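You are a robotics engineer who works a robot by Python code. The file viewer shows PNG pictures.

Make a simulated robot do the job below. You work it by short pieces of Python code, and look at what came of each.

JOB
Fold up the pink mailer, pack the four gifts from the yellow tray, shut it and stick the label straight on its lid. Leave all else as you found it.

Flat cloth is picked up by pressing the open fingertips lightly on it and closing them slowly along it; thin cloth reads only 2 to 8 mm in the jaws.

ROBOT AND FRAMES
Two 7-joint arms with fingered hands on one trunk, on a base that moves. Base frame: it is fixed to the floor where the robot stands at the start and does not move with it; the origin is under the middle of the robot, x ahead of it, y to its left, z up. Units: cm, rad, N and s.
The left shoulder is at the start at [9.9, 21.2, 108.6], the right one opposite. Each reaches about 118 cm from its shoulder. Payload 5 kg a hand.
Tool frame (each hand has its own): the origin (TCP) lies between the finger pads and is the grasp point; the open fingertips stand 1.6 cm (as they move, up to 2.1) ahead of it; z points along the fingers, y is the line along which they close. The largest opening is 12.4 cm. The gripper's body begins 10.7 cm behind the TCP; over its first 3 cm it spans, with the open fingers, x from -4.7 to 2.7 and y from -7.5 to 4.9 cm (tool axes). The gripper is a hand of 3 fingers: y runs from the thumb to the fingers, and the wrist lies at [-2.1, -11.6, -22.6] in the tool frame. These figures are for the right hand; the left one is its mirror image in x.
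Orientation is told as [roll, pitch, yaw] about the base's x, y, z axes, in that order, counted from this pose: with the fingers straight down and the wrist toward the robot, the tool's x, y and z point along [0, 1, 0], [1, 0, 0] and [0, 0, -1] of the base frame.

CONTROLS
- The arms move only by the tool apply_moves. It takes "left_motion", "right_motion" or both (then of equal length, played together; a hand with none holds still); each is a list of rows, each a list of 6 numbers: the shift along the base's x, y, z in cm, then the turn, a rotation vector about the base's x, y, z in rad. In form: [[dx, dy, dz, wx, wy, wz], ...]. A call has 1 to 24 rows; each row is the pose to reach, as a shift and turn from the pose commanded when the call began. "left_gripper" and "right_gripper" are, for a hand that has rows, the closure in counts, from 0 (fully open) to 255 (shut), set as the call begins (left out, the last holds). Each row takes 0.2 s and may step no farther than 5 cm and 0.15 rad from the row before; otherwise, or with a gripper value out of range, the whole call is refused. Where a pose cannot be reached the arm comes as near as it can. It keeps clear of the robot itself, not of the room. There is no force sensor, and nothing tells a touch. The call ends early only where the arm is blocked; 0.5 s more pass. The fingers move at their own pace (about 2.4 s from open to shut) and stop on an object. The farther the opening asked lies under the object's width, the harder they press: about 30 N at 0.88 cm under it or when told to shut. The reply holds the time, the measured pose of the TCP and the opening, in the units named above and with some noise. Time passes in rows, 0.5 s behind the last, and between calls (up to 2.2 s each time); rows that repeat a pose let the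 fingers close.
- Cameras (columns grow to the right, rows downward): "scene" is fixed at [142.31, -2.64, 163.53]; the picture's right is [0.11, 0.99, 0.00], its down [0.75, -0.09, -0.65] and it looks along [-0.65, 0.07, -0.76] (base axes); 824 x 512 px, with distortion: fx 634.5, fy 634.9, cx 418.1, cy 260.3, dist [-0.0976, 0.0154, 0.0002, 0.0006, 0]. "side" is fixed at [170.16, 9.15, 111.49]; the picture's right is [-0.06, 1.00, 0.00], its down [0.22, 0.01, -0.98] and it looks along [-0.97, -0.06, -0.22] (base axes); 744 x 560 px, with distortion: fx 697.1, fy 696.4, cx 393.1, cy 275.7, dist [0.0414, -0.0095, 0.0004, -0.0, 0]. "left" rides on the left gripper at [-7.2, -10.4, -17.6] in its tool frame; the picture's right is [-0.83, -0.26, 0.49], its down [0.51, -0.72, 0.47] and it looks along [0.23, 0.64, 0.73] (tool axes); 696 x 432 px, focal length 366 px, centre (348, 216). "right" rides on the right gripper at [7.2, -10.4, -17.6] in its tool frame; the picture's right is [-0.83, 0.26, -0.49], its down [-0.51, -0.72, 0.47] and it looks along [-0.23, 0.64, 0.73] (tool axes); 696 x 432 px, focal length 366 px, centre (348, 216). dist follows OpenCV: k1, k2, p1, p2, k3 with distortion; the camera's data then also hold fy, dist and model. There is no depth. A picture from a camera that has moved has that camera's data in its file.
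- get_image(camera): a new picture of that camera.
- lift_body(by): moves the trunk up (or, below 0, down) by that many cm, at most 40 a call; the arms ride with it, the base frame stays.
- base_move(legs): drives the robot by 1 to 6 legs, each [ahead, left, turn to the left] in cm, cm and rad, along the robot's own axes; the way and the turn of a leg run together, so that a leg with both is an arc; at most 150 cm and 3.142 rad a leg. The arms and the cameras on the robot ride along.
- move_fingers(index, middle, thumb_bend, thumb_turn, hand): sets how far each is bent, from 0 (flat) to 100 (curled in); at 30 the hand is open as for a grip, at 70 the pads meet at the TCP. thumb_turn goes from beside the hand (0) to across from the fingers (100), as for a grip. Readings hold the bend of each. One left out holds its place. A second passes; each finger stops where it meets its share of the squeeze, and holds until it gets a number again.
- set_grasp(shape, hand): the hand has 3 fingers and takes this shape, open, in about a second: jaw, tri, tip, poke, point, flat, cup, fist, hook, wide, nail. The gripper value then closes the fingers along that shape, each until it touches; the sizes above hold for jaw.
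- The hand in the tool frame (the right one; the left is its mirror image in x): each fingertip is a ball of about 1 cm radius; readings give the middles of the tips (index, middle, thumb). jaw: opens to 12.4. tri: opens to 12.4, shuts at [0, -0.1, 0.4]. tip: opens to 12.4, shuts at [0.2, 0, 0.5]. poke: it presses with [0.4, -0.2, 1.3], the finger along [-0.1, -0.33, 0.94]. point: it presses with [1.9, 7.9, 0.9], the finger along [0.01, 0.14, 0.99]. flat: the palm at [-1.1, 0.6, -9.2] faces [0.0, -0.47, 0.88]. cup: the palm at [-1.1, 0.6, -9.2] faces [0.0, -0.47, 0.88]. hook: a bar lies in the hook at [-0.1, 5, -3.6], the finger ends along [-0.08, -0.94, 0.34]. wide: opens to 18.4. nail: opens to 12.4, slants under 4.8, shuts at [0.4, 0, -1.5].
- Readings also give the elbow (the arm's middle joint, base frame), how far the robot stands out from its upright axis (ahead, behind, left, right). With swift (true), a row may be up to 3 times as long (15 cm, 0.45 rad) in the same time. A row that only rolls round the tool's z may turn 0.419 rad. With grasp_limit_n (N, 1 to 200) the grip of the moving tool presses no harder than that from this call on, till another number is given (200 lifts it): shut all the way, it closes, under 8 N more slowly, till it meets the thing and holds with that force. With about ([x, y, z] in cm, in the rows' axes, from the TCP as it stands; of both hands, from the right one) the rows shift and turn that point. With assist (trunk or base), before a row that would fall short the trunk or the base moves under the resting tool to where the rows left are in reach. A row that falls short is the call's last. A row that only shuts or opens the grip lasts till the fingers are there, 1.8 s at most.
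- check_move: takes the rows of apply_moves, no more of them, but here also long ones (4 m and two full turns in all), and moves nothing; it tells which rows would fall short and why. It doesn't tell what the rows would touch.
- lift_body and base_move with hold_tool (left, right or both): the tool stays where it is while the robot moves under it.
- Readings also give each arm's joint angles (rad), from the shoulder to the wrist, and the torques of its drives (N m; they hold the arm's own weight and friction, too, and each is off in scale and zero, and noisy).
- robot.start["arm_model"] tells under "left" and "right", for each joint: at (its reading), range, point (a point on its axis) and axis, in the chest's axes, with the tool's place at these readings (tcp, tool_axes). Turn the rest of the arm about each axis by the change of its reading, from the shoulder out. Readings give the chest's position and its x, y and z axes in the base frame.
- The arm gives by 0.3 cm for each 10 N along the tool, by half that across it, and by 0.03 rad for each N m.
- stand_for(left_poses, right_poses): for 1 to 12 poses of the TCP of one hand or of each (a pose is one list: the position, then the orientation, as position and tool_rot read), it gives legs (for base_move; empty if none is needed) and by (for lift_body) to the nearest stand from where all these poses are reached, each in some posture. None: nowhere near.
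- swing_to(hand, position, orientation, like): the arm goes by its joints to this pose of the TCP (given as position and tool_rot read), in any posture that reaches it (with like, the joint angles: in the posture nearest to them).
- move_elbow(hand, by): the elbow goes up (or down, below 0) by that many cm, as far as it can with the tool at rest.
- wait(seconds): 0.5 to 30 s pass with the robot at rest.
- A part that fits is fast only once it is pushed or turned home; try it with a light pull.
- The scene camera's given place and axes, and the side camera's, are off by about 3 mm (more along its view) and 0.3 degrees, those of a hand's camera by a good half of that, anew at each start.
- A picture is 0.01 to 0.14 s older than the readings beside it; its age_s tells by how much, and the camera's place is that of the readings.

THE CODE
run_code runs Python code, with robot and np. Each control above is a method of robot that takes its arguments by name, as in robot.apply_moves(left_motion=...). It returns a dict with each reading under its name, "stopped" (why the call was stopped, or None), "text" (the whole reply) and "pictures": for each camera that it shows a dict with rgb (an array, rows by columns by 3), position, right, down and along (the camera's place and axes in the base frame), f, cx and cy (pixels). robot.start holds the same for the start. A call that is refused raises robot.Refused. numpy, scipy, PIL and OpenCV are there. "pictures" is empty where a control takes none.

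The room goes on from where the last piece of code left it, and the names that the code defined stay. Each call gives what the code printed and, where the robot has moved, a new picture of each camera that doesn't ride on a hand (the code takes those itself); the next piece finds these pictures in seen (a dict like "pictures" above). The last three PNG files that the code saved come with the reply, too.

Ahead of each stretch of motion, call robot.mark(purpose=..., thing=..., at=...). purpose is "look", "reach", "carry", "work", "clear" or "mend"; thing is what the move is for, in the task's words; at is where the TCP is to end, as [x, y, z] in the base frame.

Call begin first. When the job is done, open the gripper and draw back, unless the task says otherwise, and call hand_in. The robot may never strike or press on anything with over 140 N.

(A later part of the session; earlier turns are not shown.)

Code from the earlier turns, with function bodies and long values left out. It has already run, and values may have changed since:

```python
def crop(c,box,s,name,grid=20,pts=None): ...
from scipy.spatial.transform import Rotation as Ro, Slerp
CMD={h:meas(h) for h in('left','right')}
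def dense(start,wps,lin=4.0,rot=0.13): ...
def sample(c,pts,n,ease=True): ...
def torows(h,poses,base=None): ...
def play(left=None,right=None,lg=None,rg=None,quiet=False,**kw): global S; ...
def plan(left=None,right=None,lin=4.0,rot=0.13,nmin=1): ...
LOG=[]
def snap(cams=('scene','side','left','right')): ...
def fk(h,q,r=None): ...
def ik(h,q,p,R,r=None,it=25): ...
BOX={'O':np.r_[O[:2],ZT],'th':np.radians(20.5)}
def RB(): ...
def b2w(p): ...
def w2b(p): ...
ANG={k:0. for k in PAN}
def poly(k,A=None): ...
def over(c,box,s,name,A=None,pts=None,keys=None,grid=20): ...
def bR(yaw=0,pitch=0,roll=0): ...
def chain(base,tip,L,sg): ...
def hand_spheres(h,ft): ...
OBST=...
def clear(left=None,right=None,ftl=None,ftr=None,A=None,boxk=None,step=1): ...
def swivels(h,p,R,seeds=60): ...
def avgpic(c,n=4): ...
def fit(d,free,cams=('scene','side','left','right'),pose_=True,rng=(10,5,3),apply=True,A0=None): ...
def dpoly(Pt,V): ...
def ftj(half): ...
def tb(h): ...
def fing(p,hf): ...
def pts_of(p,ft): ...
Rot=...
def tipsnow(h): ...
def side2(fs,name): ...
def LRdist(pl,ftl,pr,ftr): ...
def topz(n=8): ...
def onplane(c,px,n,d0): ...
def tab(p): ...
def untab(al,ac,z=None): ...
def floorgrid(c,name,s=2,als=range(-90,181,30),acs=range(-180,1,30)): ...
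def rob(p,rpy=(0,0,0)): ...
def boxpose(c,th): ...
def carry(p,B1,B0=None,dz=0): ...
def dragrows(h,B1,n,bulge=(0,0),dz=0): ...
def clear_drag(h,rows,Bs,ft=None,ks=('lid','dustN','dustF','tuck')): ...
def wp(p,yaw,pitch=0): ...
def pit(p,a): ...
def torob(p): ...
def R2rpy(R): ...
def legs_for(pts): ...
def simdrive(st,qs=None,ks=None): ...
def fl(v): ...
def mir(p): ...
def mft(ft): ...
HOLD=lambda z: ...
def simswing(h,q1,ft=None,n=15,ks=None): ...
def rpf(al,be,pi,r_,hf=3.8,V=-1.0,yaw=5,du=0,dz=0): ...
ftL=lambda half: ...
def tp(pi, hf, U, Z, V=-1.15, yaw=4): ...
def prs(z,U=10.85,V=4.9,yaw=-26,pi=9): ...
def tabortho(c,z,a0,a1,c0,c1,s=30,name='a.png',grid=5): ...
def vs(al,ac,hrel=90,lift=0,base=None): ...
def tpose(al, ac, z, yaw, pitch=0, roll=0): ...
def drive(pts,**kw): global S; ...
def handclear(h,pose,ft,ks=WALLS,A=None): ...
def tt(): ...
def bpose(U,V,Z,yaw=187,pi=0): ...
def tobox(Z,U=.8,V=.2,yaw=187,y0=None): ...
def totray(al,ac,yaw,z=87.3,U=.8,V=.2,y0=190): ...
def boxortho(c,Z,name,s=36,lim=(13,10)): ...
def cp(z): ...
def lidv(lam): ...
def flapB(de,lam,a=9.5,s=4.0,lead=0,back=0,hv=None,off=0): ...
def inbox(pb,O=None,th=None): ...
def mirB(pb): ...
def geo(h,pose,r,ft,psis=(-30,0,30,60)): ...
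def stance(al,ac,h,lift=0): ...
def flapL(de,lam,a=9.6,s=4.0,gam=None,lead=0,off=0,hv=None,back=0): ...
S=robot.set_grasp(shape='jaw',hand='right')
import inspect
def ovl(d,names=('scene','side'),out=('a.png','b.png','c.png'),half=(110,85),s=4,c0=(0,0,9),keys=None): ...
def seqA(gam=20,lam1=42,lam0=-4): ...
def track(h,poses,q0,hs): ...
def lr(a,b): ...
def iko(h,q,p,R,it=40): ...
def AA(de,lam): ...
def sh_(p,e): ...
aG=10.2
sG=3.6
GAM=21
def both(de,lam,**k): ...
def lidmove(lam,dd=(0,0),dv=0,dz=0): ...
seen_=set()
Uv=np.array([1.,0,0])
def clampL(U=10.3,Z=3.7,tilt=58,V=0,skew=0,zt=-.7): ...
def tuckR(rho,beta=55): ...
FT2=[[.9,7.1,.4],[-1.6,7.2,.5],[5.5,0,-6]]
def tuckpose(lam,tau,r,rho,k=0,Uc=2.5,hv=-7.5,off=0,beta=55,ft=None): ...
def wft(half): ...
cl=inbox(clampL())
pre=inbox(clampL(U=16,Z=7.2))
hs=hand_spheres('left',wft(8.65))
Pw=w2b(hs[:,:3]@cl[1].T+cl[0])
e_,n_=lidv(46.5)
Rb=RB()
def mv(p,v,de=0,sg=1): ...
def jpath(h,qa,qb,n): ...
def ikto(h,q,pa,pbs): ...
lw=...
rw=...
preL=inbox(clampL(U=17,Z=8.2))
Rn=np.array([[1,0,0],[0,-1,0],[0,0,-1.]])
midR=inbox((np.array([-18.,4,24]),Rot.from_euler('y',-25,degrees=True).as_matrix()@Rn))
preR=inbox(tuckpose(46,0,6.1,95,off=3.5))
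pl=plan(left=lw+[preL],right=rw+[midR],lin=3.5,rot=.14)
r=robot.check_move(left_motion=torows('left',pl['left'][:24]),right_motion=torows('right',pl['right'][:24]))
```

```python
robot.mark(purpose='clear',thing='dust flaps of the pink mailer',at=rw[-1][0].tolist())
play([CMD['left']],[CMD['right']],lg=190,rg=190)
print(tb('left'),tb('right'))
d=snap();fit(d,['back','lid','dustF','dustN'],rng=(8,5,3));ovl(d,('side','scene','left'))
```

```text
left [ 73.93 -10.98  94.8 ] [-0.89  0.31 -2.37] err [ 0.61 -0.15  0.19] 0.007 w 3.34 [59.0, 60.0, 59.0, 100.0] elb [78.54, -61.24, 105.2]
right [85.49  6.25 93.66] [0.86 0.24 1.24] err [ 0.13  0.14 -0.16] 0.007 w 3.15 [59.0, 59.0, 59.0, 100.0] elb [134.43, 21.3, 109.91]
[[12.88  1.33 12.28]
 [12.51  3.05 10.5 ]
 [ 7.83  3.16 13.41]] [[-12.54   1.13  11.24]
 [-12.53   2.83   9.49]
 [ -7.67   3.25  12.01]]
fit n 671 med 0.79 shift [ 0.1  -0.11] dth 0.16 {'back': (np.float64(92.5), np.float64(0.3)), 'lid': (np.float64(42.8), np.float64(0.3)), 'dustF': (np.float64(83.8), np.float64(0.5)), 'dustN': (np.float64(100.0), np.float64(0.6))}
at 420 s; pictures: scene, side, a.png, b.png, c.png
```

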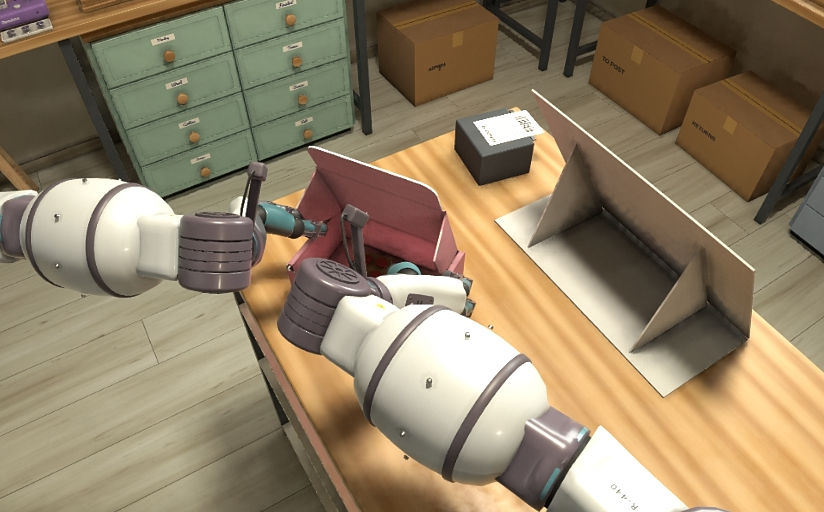

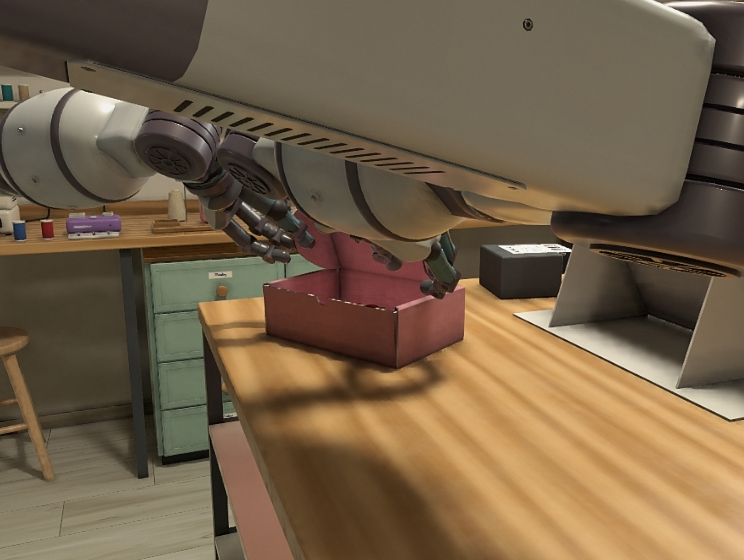

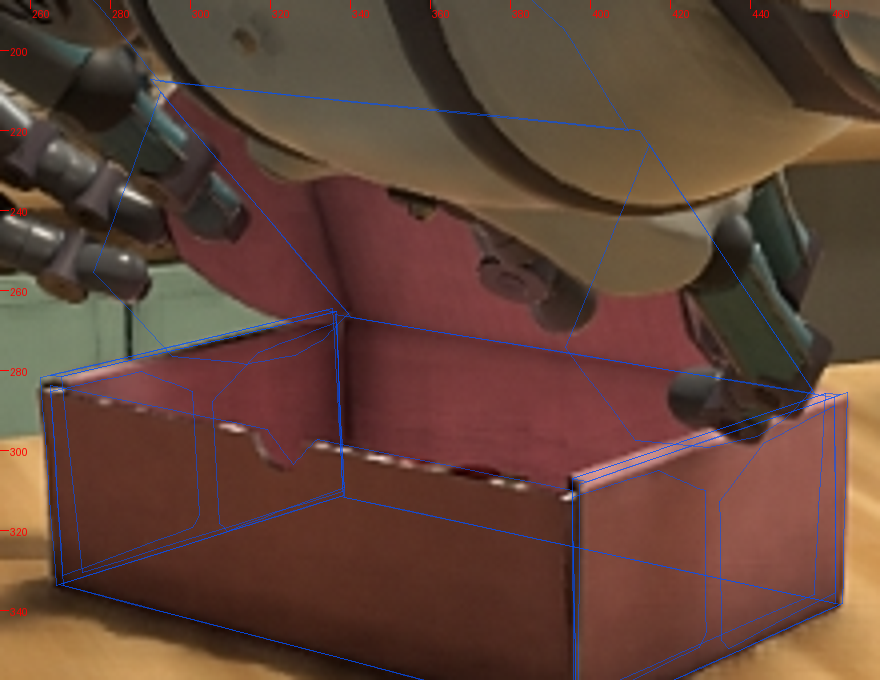

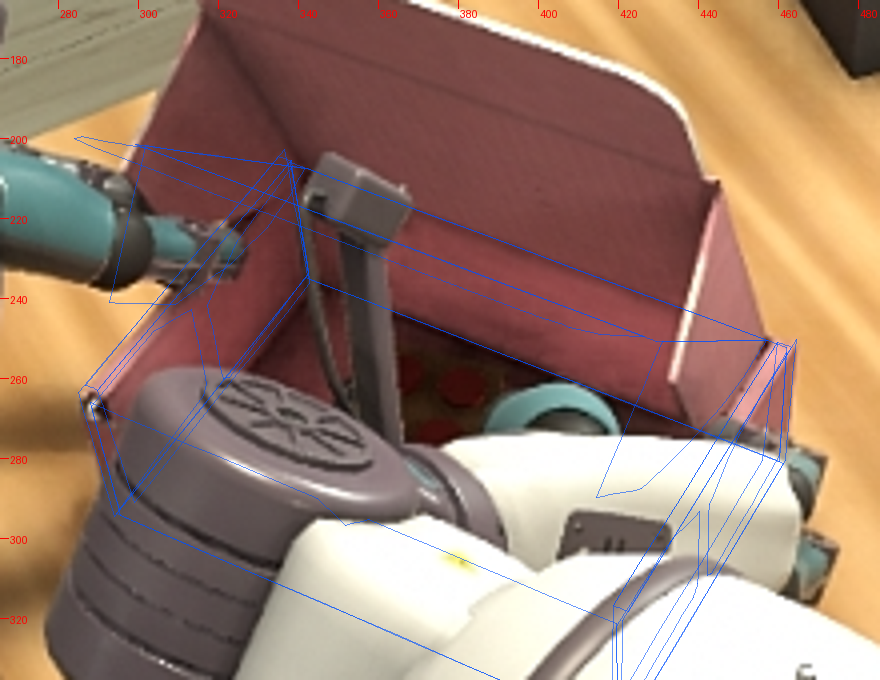

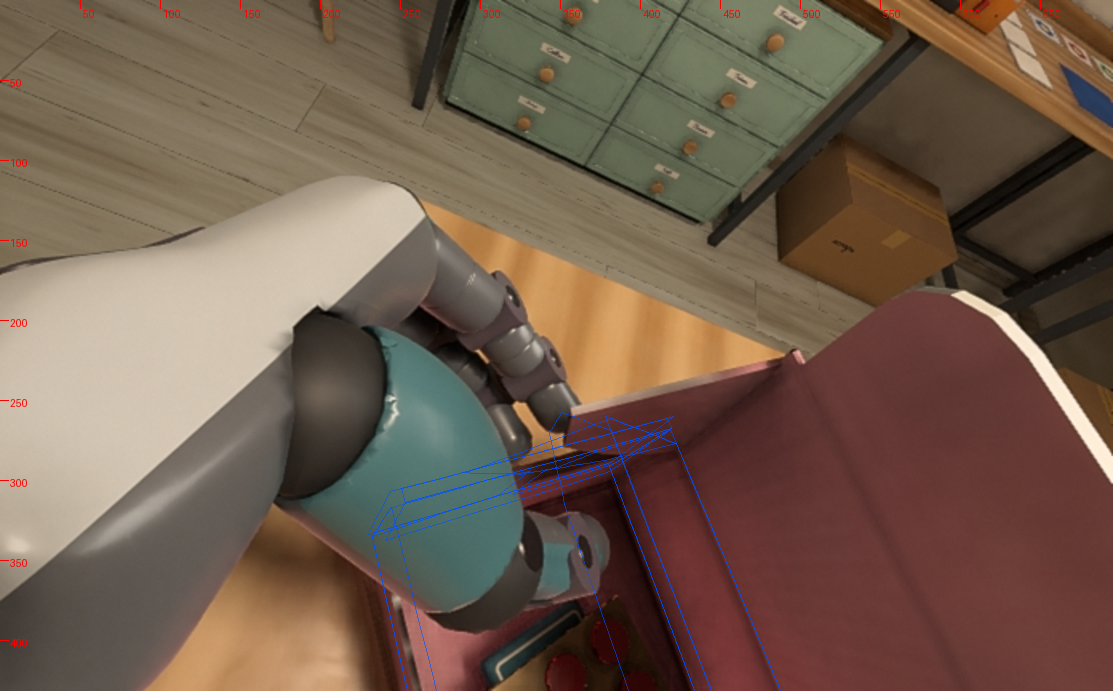

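```python
BOX.update(O=BOX['O']-RB()@np.array([.1,-.11,0]))
ANG.update(back=87,lid=24,dustF=80,dustN=82)
d={c:avgpic(c,3) for c in('scene','side','left','right')};d['S']=S
fit(d,['back','lid','dustF','dustN','tuck'],rng=(14,8,5,3),pose_=False);fit(d,['back','lid','dustF','dustN','tuck'],rng=(5,3));ovl(d,('scene','left','right'))
print(tipsnow('left'),tipsnow('right'));print(poly('dustF').round(2),poly('dustN').round(2))
```

```text
fit n 804 med 0.80 shift [ 0. -0.] dth 0.00 {'back': (np.float64(90.5), np.float64(0.3)), 'lid': (np.float64(22.4), np.float64(0.5)), 'dustF': (np.float64(82.3), np.float64(0.3)), 'dustN': (np.float64(88.9), np.float64(0.3)), 'tuck': (np.float64(-0.8), np.float64(0.7))}
fit n 795 med 0.81 shift [ 0.08 -0.07] dth 0.11 {'back': (np.float64(91.0), np.float64(0.3)), 'lid': (np.float64(22.1), np.float64(0.4)), 'dustF': (np.float64(83.1), np.float64(0.4)), 'dustN': (np.float64(87.7), np.float64(0.3)), 'tuck': (np.float64(-1.0), np.float64(0.6))}
[[12.73  1.37 12.2 ]
 [12.42  3.09 10.3 ]
 [ 7.76  3.22 13.2 ]] [[-12.6    1.28  11.4 ]
 [-12.54   3.     9.5 ]
 [ -7.63   3.39  12.1 ]]
[[10.55 -7.18  7.73]
 [10.72 -5.73  7.44]
 [10.88 -4.25  7.63]
 [11.09 -2.    8.62]
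 [11.32  0.99 10.83]
 [11.32  3.03 15.62]
 [10.55 -1.9  20.15]] [[-10.55  -7.18   7.73]
 [-10.61  -5.73   7.44]
 [-10.66  -4.24   7.62]
 [-10.73  -1.97   8.61]
 [-10.81   1.03  10.82]
 [-10.81   3.06  15.6 ]
 [-10.55  -1.9   20.15]]
at 420 s; pictures: scene, side, a.png, b.png, c.png
```

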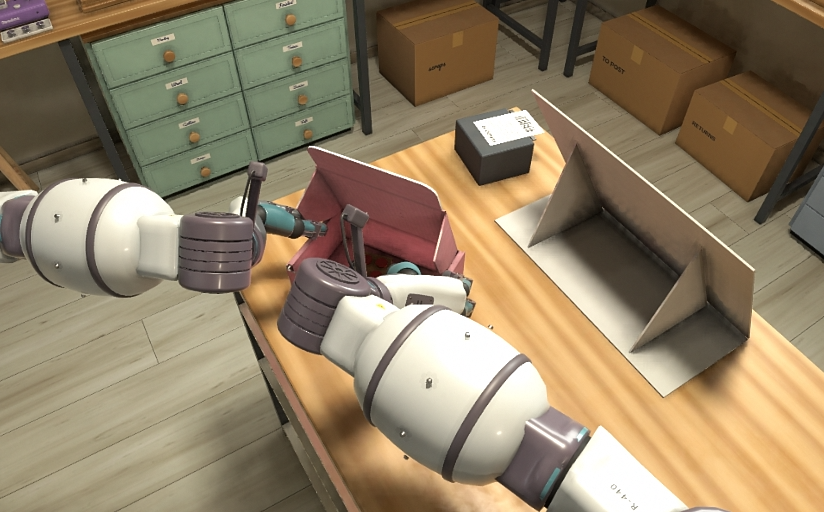

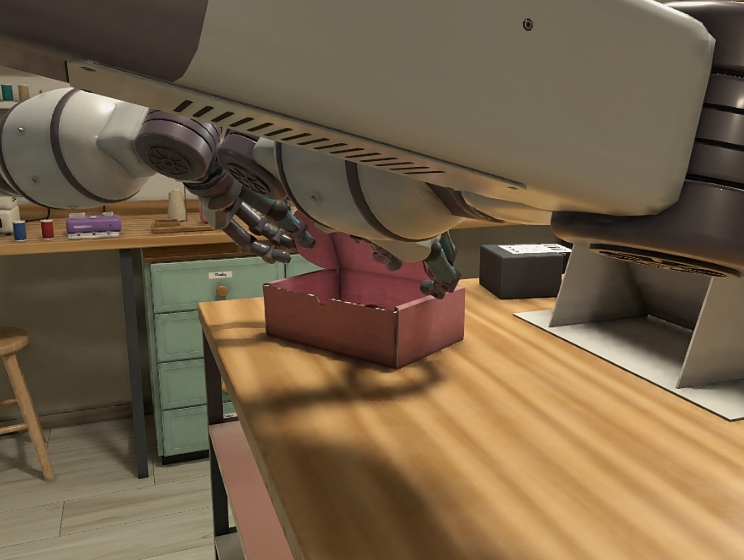

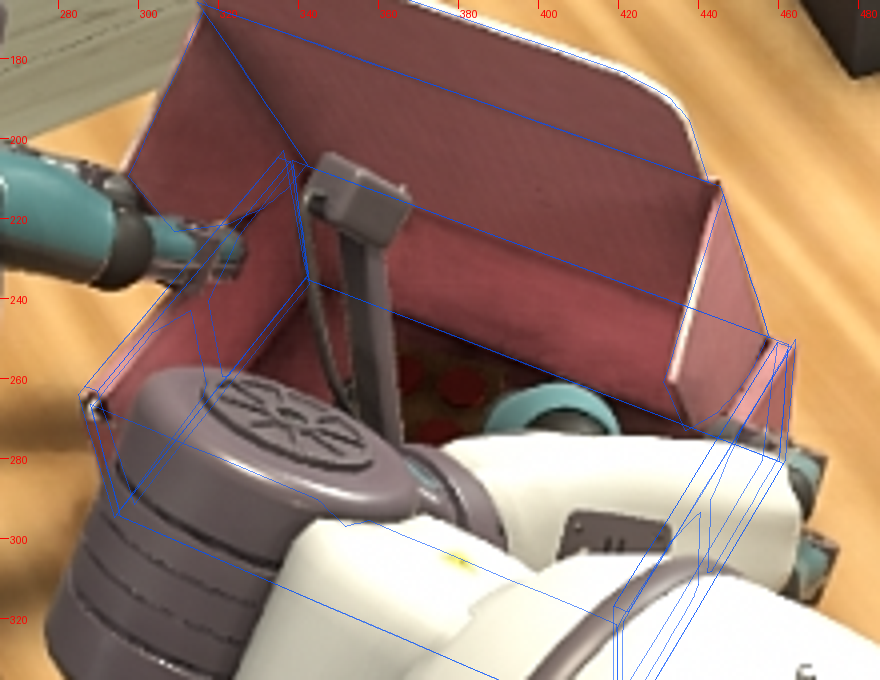

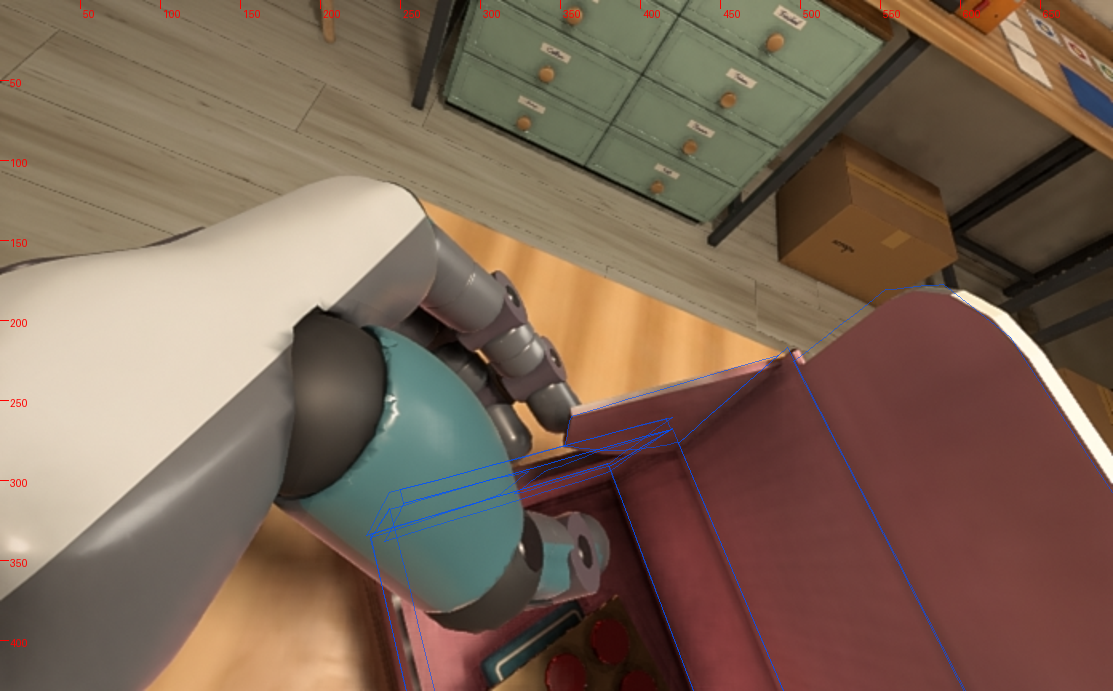

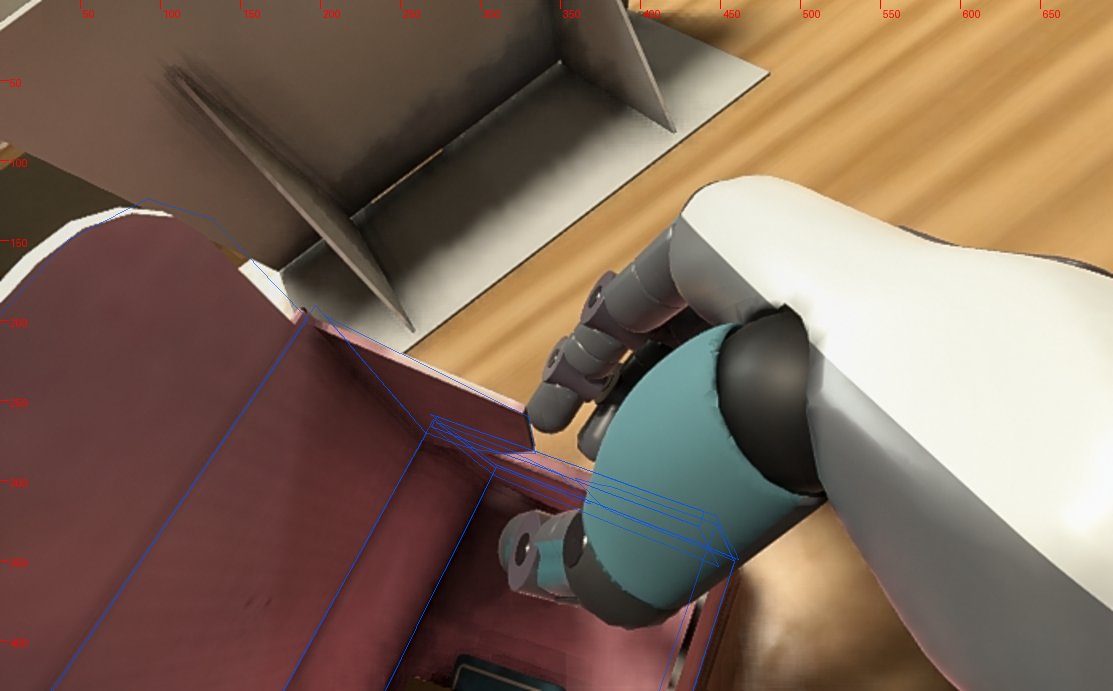

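```python
KS=['lid','tuck','dustF','dustN','front','outF','outN']
lw=[mv(CMD['left'],(0,2.8,1.2),-4,1),mv(CMD['left'],(.3,5.5,2),-10,1),mv(CMD['left'],(7.5,5.8,1),-28,1)]
rw=[mv(CMD['right'],(0,2.8,1.6),-4,-1),mv(CMD['right'],(-.3,5.5,3),-10,-1),mv(CMD['right'],(-7,6,5),-28,-1)]
midR=inbox((np.array([-17.,3,27]),Rot.from_euler('y',-25,degrees=True).as_matrix()@Rn))
stR=inbox((np.array([-13.,-3.5,30]),tuckR(72)))
preL=inbox(clampL(U=17,Z=8.2))
pl=plan(left=lw+[preL],right=rw+[midR,stR],lin=3.5,rot=.145);print(len(pl['left']))
clear(pl['left'],pl['right'],ftL(2.9),ftj(2.9),boxk=KS)
r=robot.check_move(left_motion=torows('left',pl['left'][:24]),right_motion=torows('right',pl['right'][:24]));print(r['text'][:600])
for h,ft_ in(('left',ftL(2.9)),('right',ftj(2.9))):
    for i in range(0,len(pl[h]),2): print(h[0],i,w2b(pl[h][i][0]).round(1),handclear(h,pl[h][i],ft_,ks=KS)[:2])
print(handclear('right',stR,ftj(7.1),ks=KS)[:2],handclear('left',preL,wft(10.2),ks=KS+['back'])[:2])
```

```text
21
left q [ 1.18  1.44 -1.1   1.86  2.43 -0.17  0.06] elbow [ 82.23 -75.78 116.42]
right q [ 1.87  0.32 -1.14  1.01  2.43 -1.38 -0.96] elbow [131.11  20.99 115.07]
{'l:table': (5.2, 'middle', 20), 'l:lid': (5.2, 'index', 20), 'l:dustF': (0.9, 'index', 0), 'l:front': (4.1, 'middle', 1), 'l:outF': (2.6, 'middle', 0), 'r:lid': (6.9, 'index', 8), 'r:tuck': (3.9, 'index', 14), 'r:dustN': (1.6, 'index', 0), 'r:front': (3.7, 'middle', 0), 'r:outN': (3.0, 'middle', 0), 'L-R': (3.7, 'wrist', 'wrist', 0)}
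every row is in reach
left fingertips at the last pose, as now bent (base frame): [[67.2, -12.4, 90.5], [66.5, -13.5, 88.4], [71.2, -15.9, 89.8]]
right fingertips at the last pose, as now bent (base frame): [[80.9, 9.8, 113.3], [78.9, 11.1, 112.5], [83.4, 13.5, 110.3]]
l 0 [10.6  4.  13.3] [('dustF', (0.8, 'index')), ('outF', (2.5, 'middle'))]
l 2 [10.9  7.5 14.4] [('dustF', (2.6, 'index')), ('outF', (4.0, 'middle'))]
l 4 [14.3  7.9 14.1] [('dustF', (4.9, 'thumb')), ('outF', (5.5, 'thumb'))]
l 6 [17.8  8.  13.6] [('outF', (5.6, 'thumb')), ('front', (6.1, 'thumb'))]
l 8 [17.9  7.  12.8] [('outF', (5.0, 'thumb')), ('front', (5.5, 'thumb'))]
l 10 [17.7  5.8 11.9] [('outF', (4.3, 'thumb')), ('front', (4.9, 'thumb'))]
l 12 [17.4  4.6 11.1] [('outF', (3.8, 'thumb')), ('front', (4.4, 'thumb'))]
l 14 [17.2  3.5 10.3] [('outF', (3.4, 'thumb')), ('front', (4.2, 'thumb'))]
l 16 [16.9  2.3  9.5] [('outF', (3.1, 'thumb')), ('front', (4.3, 'thumb'))]
l 18 [16.7  1.2  8.7] [('outF', (3.0, 'thumb')), ('dustF', (4.0, 'index'))]
l 20 [16.4 -0.   7.8] [('outF', (2.6, 'index')), ('dustF', (3.4, 'index'))]
r 0 [-10.2   5.9  13.4] [('dustN', (1.5, 'index')), ('outN', (2.9, 'middle'))]
r 2 [-14.1   8.6  15.8] [('dustN', (5.2, 'index')), ('outN', (7.2, 'thumb'))]
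r 4 [-17.1   8.   18.2] [('dustN', (7.0, 'thumb')), ('outN', (9.7, 'thumb'))]
r 6 [-17.1   6.3  21.2] [('dustN', (7.3, 'index')), ('lid', (7.7, 'index'))]
r 8 [-17.    4.7  24.1] [('tuck', (5.9, 'index')), ('lid', (6.8, 'index'))]
r 10 [-17.   3.  27.] [('tuck', (5.1, 'index')), ('lid', (7.3, 'index'))]
r 12 [-16.2   1.7  27.6] [('tuck', (4.2, 'index')), ('lid', (7.1, 'index'))]
r 14 [-15.4   0.4  28.2] [('tuck', (3.8, 'index')), ('lid', (7.2, 'middle'))]
r 16 [-14.6  -0.9  28.8] [('tuck', (4.0, 'index')), ('lid', (7.6, 'middle'))]
r 18 [-13.8  -2.2  29.4] [('tuck', (4.5, 'index')), ('lid', (7.7, 'thumb'))]
r 20 [-13.   -3.5  30. ] [('tuck', (5.2, 'index')), ('lid', (7.7, 'thumb'))]
[('tuck', (7.1, 'index')), ('lid', (8.4, 'thumb'))] [('outF', (5.4, 'index')), ('back', (6.1, 'index'))]
at 420 s; pictures: scene, side
```

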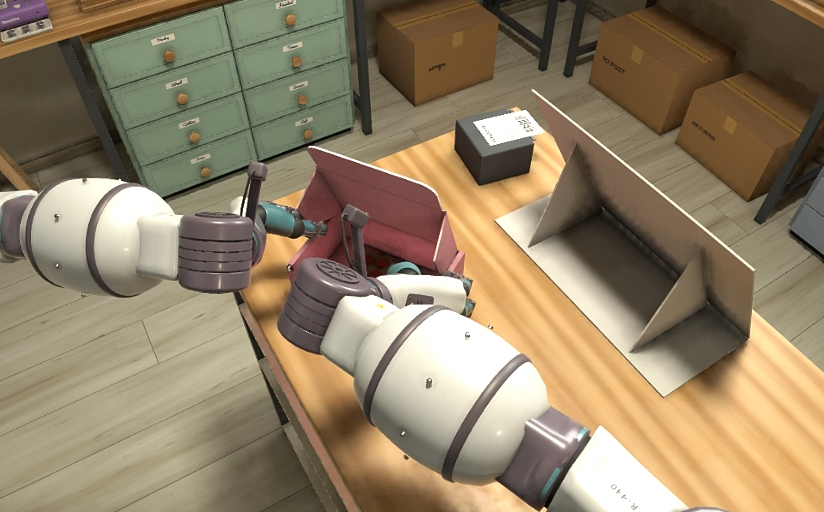

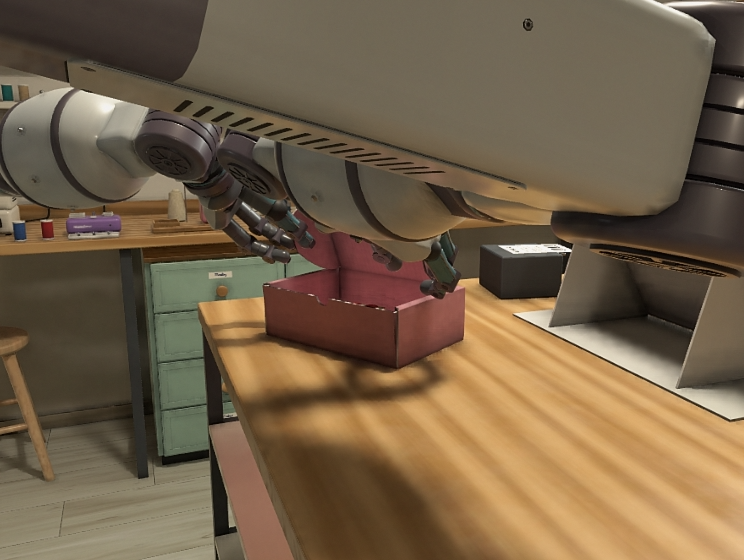

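```python
lw=[mv(CMD['left'],(.4,2.8,1.2),-4,1),mv(CMD['left'],(.7,5.5,2),-10,1),mv(CMD['left'],(9,5.8,1.5),-28,1)]
preL=inbox(clampL(U=18.5,Z=9.2))
pl=plan(left=lw+[preL],right=rw+[midR,stR],lin=3.5,rot=.145);print(len(pl['left']))
r=robot.check_move(left_motion=torows('left',pl['left'][:24]),right_motion=torows('right',pl['right'][:24]));print(r['text'][:60])
if r['text'].startswith('every row'):
    robot.mark(purpose='reach',thing='end of the pink mailer (left) and its tuck flap (right)',at=stR[0].tolist())
    play(pl['left'],pl['right'])
    print(S['left_joint angles'],S['right_joint angles'])
    d=snap();fit(d,['front','back','lid','dustF','dustN','tuck'],rng=(8,5,3));ovl(d,('scene','left','right'))
```

```text
21
every row is in reach
left fingertips at the last pose, as n
left [ 68.   -15.83  90.92] [-1.02 -0.    2.55] err [ 0.62 -0.18 -0.01] 0.009 w 3.3 [60.0, 60.0, 59.0, 100.0] elb [95.63, -69.65, 87.66]
right [ 81.62  12.08 112.06] [ 0.38 -0.58 -2.38] err [-0.03  0.09 -0.04] 0.006 w 3.14 [59.0, 59.0, 59.0, 100.0] elb [130.49, 20.51, 113.25]
[0.466, 0.744, 0.246, 1.873, 1.429, -0.963, 0.546] [1.829, 0.3, -1.047, 1.009, 2.347, -1.41, -0.927]
fit n 1524 med 0.84 shift [-0.18 -0.17] dth -0.21 {'front': (np.float64(86.3), np.float64(0.2)), 'back': (np.float64(93.7), np.float64(0.2)), 'lid': (np.float64(14.6), np.float64(0.4)), 'dustF': (np.float64(83.0), np.float64(1.0)), 'dustN': (np.float64(79.4), np.float64(0.4)), 'tuck': (np.float64(11.3), np.float64(0.7))}
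at 428 s; pictures: scene, side, a.png, b.png, c.png
```

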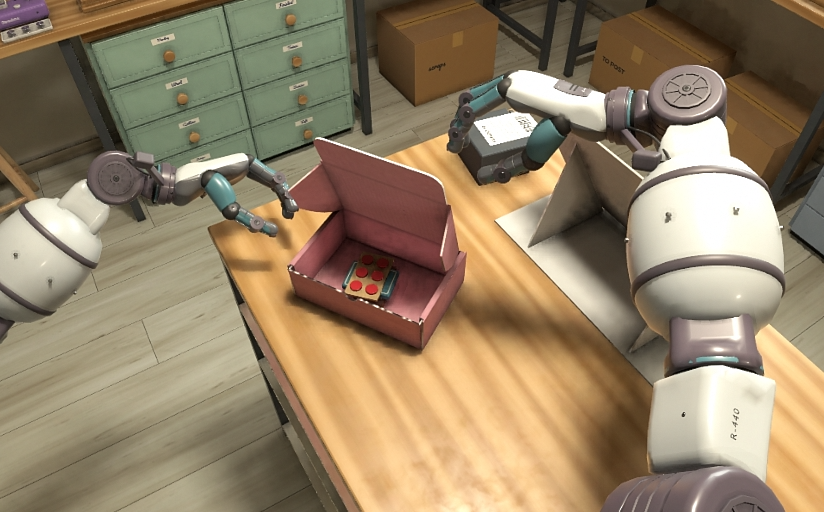

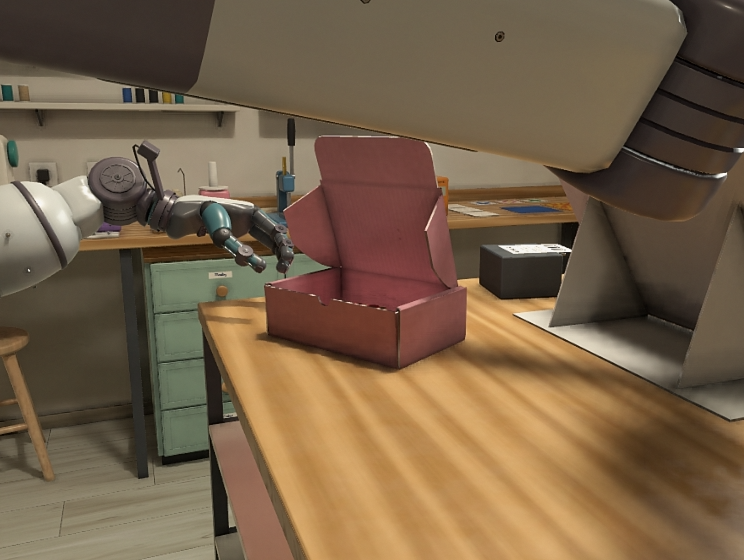

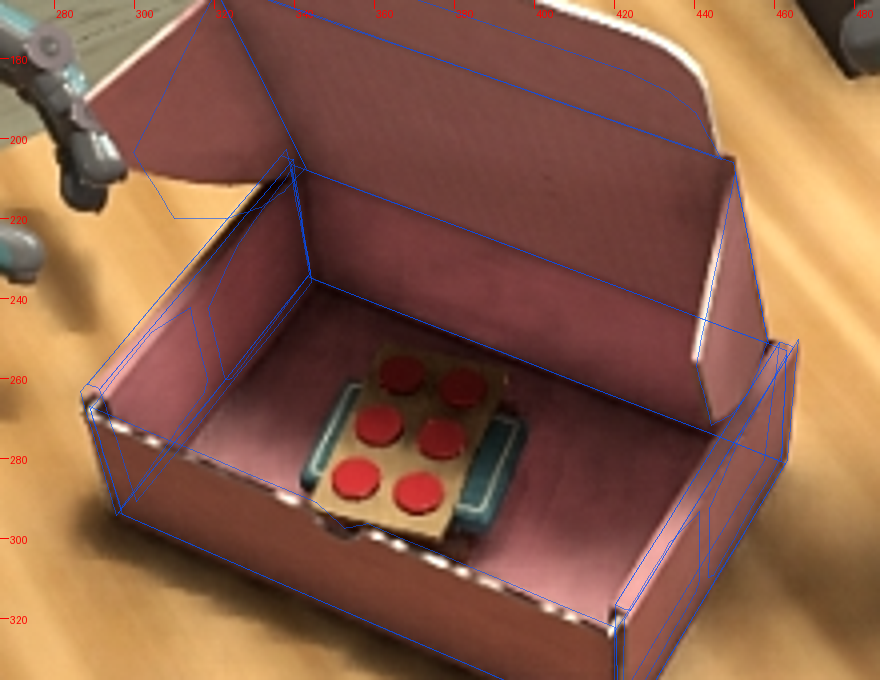

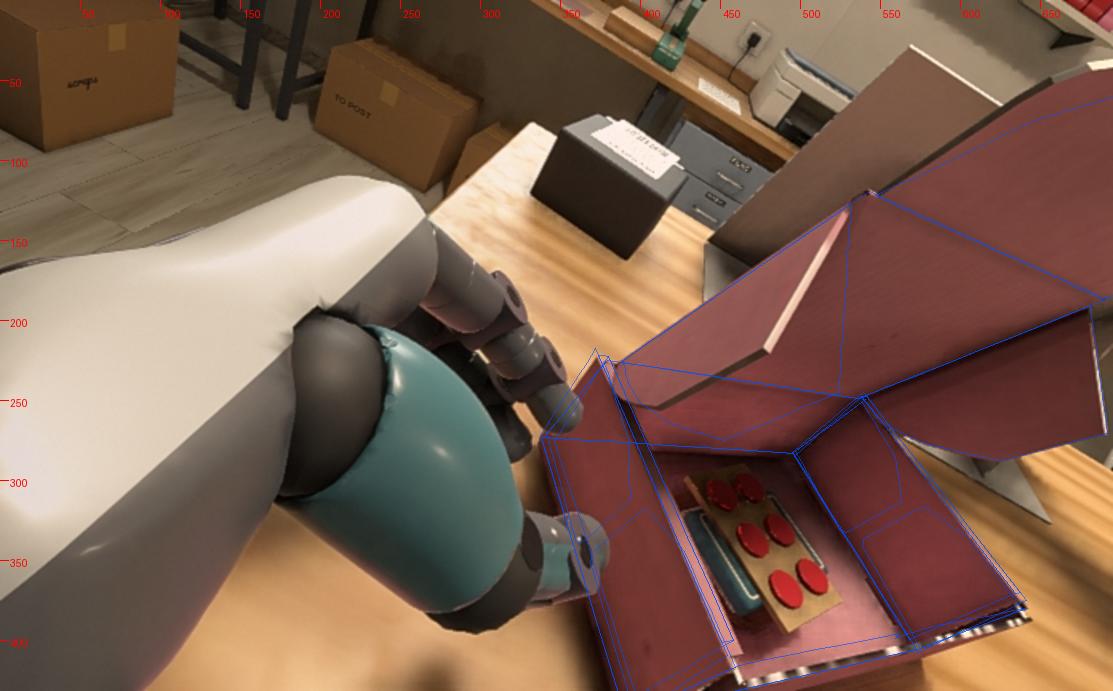

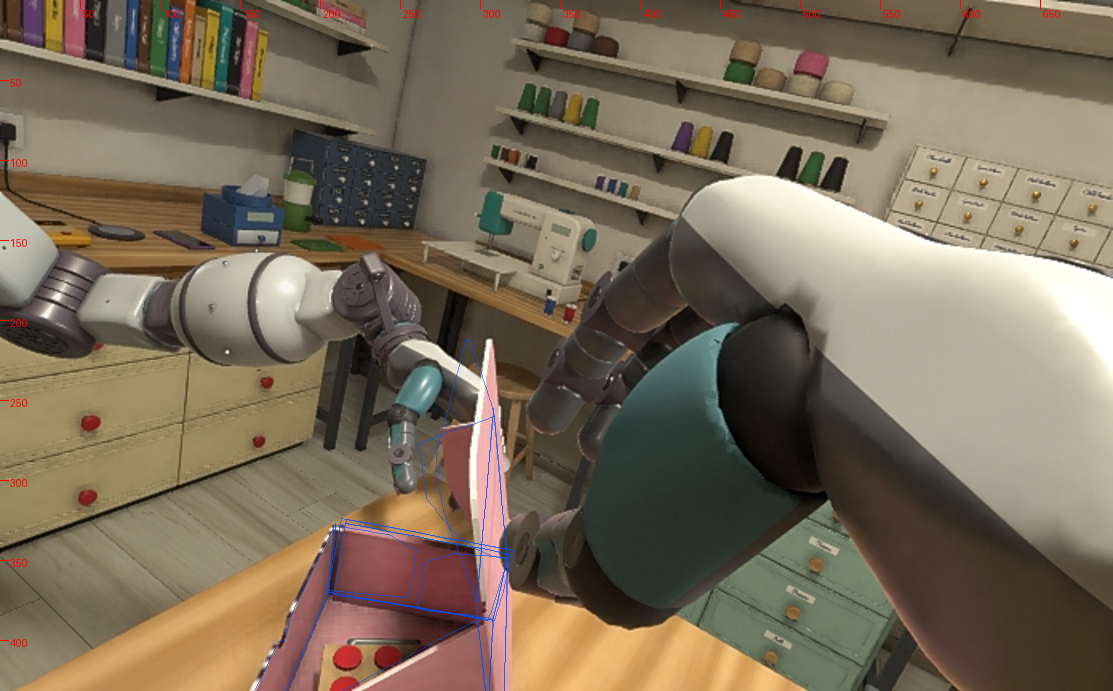

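```python
ANG.update(back=89,lid=19,dustF=52,dustN=80,tuck=0)
d={c:avgpic(c,4) for c in('scene','side','left','right')};d['S']=S;LOG.append(d)
fit(d,['front','back','lid','dustF','dustN'],rng=(10,5,3));fit(d,['front','back','lid','dustF','dustN'],rng=(4,3))
print(poly('dustN').round(2),poly('brN').round(2),poly('lid').round(2))
over(d['scene'],np.array([400,180,490,300]),8,'a.png',keys=['dustN','lid'])
crop(d['side'],np.array([405,190,480,320]),7,'b.png')
over(d['left'],np.array([330,60,696,432]),2.6,'c.png',grid=50,keys=['dustN','dustF','lid','tuck'])
```

```text
fit n 1669 med 0.76 shift [-0.02 -0.  ] dth -0.09 {'front': (np.float64(86.0), np.float64(0.2)), 'back': (np.float64(93.8), np.float64(0.2)), 'lid': (np.float64(14.3), np.float64(0.3)), 'dustF': (np.float64(54.0), np.float64(0.3)), 'dustN': (np.float64(79.3), np.float64(0.4))}
fit n 1668 med 0.76 shift [ 0.   -0.02] dth 0.04 {'front': (np.float64(86.0), np.float64(0.2)), 'back': (np.float64(94.1), np.float64(0.2)), 'lid': (np.float64(14.1), np.float64(0.2)), 'dustF': (np.float64(54.0), np.float64(0.3)), 'dustN': (np.float64(79.2), np.float64(0.3))}
[[-10.55  -6.8    7.72]
 [-10.82  -5.35   7.56]
 [-11.06  -3.9    7.88]
 [-11.38  -1.76   9.07]
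 [-11.74   1.01  11.53]
 [-11.74   2.63  16.47]
 [-10.55  -2.59  20.55]] [[-11.55  -7.1    7.6 ]
 [-10.95  -7.1    7.58]
 [-10.95   7.1    7.58]
 [-11.55   7.1    7.6 ]] [[-10.55  -6.88   7.48]
 [ 10.55  -6.88   7.48]
 [ 10.55  -2.37  21.21]
 [-10.55  -2.37  21.21]]
at 428 s; pictures: a.png, b.png, c.png
```

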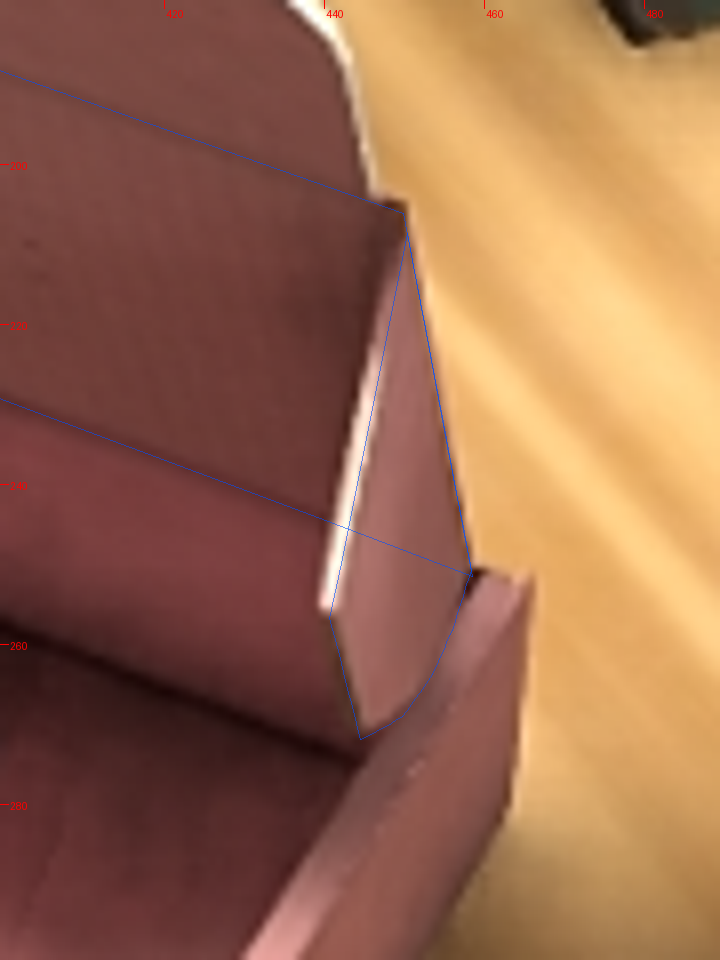

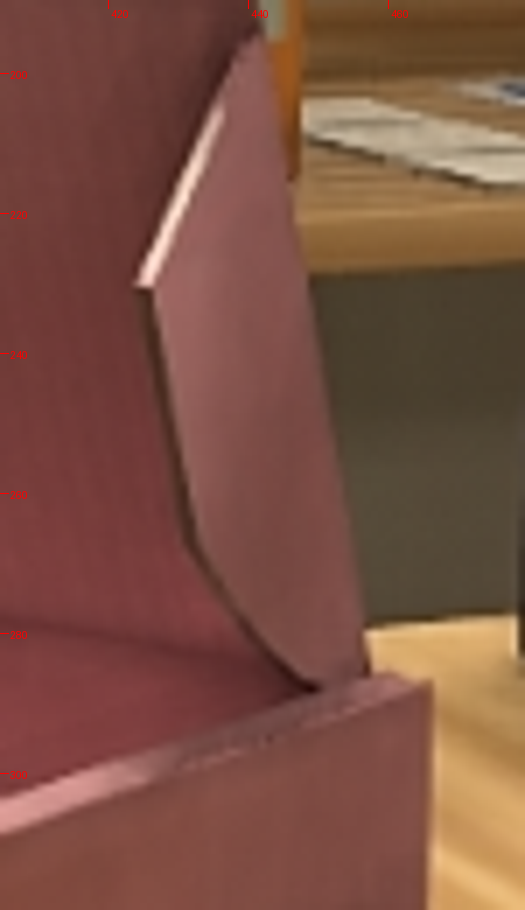

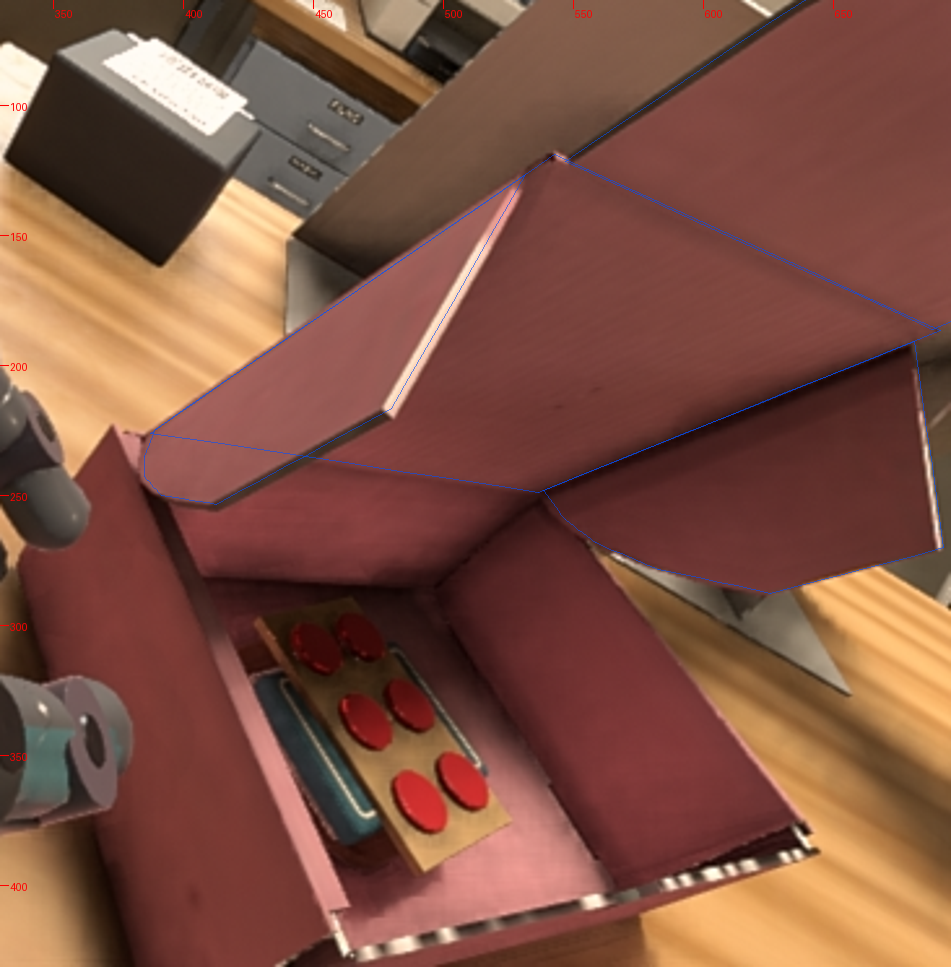

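```python
HV=-6.95;lam1=18.2;BET=68;UC=-.5
FT2=[[.9,7.1,.4],[-1.6,7.2,.5],[0,-7.2,.2]]
EL=np.array([.58,-.18,0]);ER=np.array([0,.07,0])
def FL(de,lam,**k):
    k.setdefault('a',aG);k.setdefault('s',sG);k.setdefault('gam',GAM*min(1,de/92));return sh_(inbox(flapL(de,lam,**k)),EL)
def TR(lam,tau,r,rho,**k):
    k.setdefault('Uc',UC);k.setdefault('beta',BET);k.setdefault('hv',HV);return sh_(inbox(tuckpose(lam,tau,r,rho,**k)),ER)
preF=FL(54,lam1,a=16)
l0=CMD['left'];sl=Slerp([0,1],Ro.from_matrix([l0[1],preF[1]]))
lway=[(b2w((21,1.5,15)),sl(.3).as_matrix()),(b2w((19,2.5,22.5)),sl(.7).as_matrix()),preF]
preT=TR(lam1,0,6.0,72,off=2.0)
rway=[(b2w((-12,-5,29.5)),CMD['right'][1]),preT]
print(w2b(preF[0]),w2b(preT[0]),pts_of(preT,FT2))
pl=plan(left=lway,right=rway,lin=3.,rot=.13,nmin=12);print(len(pl['left']))
clear(pl['left'],pl['right'],ftL(2.9),FT2,boxk=KS)
r=robot.check_move(left_motion=torows('left',pl['left'][:24]),right_motion=torows('right',pl['right'][:24]));print(r['text'][:200])
for i in range(len(pl['right'])):
    hf=min(7.1,2.8+i*.55);print(i,handclear('right',pl['right'][i],ftj(hf),ks=KS)[:2],handclear('left',pl['left'][i],ftL(2.8),ks=KS)[:2])
# the later part
Ls=[preF,FL(54,lam1),FL(75,lam1),FL(97,lam1),FL(97,30),FL(97,42)];Rs=[preT,TR(lam1,2,6,72),TR(lam1,4,6,72),TR(lam1,5,6,72),TR(30,5,6,82),TR(42,5,6,92)]
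r=robot.check_move(left_motion=torows('left',lway[:2]+Ls),right_motion=torows('right',rway[:1]*2+Rs));print(r['text'][:300])
tl=track('left',[CMD['left']]+lway[:2]+Ls,S['left_joint angles'],hand_spheres('left',ftL(1.1)))
tr=track('right',[CMD['right']]+rway[:1]*2+Rs,S['right_joint angles'],hand_spheres('right',FT2))
for a,b in zip(tl,tr): print(a[0].round(1),'%.3f'%a[1],b[0].round(1),'%.3f'%b[1],lr(a[2],b[2]),round(float((np.min([dpoly(b[2][:,:3],V) for V in OBST['board']],0)-b[2][:,3]).min()),1))
```

```text
[12.92  0.32 22.23] [-7.17 -3.51 25.33] [[ -0.44  -3.36  27.79]
 [ -0.31  -5.72  26.96]
 [-13.78  -2.62  22.59]]
12
left q [ 1.63  1.03 -0.97  2.11  0.79 -1.97  2.  ] elbow [ 75.43 -56.91 112.94]
right q [ 1.89  0.19 -1.17  0.96  2.23 -1.43 -0.91] elbow [125.92  17.91 115.52]
{'l:table': (7.9, 'middle', 0), 'l:lid': (3.1, 'index', 11), 'l:tuck': (2.9, 'thumb', 11), 'l:dustF': (2.9, 'index', 11), 'l:front': (7.8, 'thumb', 0), 'l:outF': (6.0, 'thumb', 0), 'r:lid': (2.5, 'thumb', 11), 'r:tuck': (2.0, 'index', 11), 'r:dustN': (2.8, 'thumb', 11), 'L-R': (10.5, 'thumb', 'index', 11)}
every row is in reach
left fingertips at the last pose, as now bent (base frame): [[68.2, -11.4, 104.1], [68.9, -13.7, 103.5], [73.5, -10.6, 104.2]]
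right fingertips at the last pose, as now bent (bas
0 [('tuck', (4.1, 'index')), ('lid', (6.9, 'thumb'))] [('dustF', (3.4, 'index')), ('outF', (5.9, 'thumb'))]
1 [('tuck', (4.5, 'index')), ('lid', (6.6, 'thumb'))] [('dustF', (4.2, 'index')), ('outF', (7.3, 'thumb'))]
2 [('tuck', (4.7, 'index')), ('lid', (6.3, 'thumb'))] [('dustF', (5.1, 'thumb')), ('outF', (8.9, 'thumb'))]
3 [('tuck', (4.5, 'index')), ('lid', (5.8, 'thumb'))] [('dustF', (5.1, 'thumb')), ('lid', (9.5, 'index'))]
4 [('tuck', (4.2, 'index')), ('lid', (5.3, 'thumb'))] [('dustF', (4.5, 'thumb')), ('lid', (9.2, 'index'))]
5 [('tuck', (4.0, 'index')), ('lid', (4.8, 'thumb'))] [('dustF', (4.4, 'thumb')), ('lid', (8.9, 'index'))]
6 [('tuck', (3.7, 'index')), ('lid', (4.4, 'thumb'))] [('dustF', (4.8, 'thumb')), ('lid', (8.7, 'index'))]
7 [('tuck', (3.4, 'index')), ('lid', (4.1, 'thumb'))] [('dustF', (5.5, 'thumb')), ('lid', (8.5, 'index'))]
8 [('tuck', (3.1, 'index')), ('lid', (3.9, 'thumb'))] [('dustF', (5.3, 'thumb')), ('tuck', (7.3, 'thumb'))]
9 [('tuck', (2.6, 'index')), ('lid', (3.3, 'thumb'))] [('dustF', (4.3, 'thumb')), ('tuck', (5.6, 'thumb'))]
10 [('tuck', (2.3, 'index')), ('lid', (2.8, 'thumb'))] [('dustF', (3.6, 'thumb')), ('tuck', (4.0, 'thumb'))]
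11 [('tuck', (1.9, 'index')), ('lid', (2.3, 'thumb'))] [('tuck', (2.7, 'thumb')), ('dustF', (2.7, 'index'))]
every row is in reach
left fingertips at the last pose, as now bent (base frame): [[71.5, -11.7, 94.6], [73.2, -12.5, 92.9], [75.6, -8.5, 95.9]]
right fingertips at the last pose, as now bent (base frame): [[85.3, -0.2, 103.2], [83.2, 1.2, 103.3], [87.3, 4.5, 101.4]]
[ 0.5  0.7  0.2  1.9  1.4 -1.   0.5] 0.000 [ 1.8  0.3 -1.   1.   2.3 -1.4 -0.9] 0.000 (29.3, 'upper', 'upper') 8.9
[ 0.5  0.9  0.3  2.1  1.1 -1.1  1.1] 0.000 [ 1.8  0.3 -1.1  0.9  2.3 -1.4 -1. ] 0.000 (29.3, 'upper', 'upper') 8.2
[ 0.9  1.  -0.1  2.2  0.8 -1.7  1.6] 0.000 [ 1.8  0.3 -1.1  0.9  2.3 -1.4 -1. ] 0.000 (25.7, 'cam', 'index') 8.2
[ 1.6  1.  -1.   2.1  0.8 -2.   2. ] 0.000 [ 1.9  0.2 -1.2  1.   2.2 -1.4 -0.9] 0.001 (11.3, 'thumb', 'index') 9.8
[ 1.6  1.  -1.   2.1  0.7 -1.9  2. ] 0.000 [ 1.9  0.2 -1.2  1.1  2.2 -1.4 -0.9] 0.000 (7.5, 'cam', 'index') 10.0
[ 1.5  1.  -0.9  2.   0.8 -2.   2.3] 0.000 [ 1.9  0.2 -1.2  1.1  2.2 -1.4 -0.9] 0.000 (8.2, 'cam', 'middle') 10.1
[ 1.6  0.9 -0.9  2.   1.  -2.   2.8] 0.000 [ 1.9  0.3 -1.2  1.1  2.2 -1.4 -0.9] 0.000 (8.9, 'thumb', 'index') 10.1
[ 1.5  1.  -1.   2.2  0.8 -1.9  2.9] 0.000 [ 1.8  0.4 -1.2  1.3  2.1 -1.2 -0.9] 0.001 (8.9, 'thumb', 'index') 13.0
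[ 1.4  1.1 -1.   2.3  0.5 -1.8  3. ] 0.000 [ 1.7  0.5 -1.2  1.6  2.  -1.1 -0.9] 0.001 (8.9, 'thumb', 'index') 16.1
at 428 s; pictures: scene, side
```

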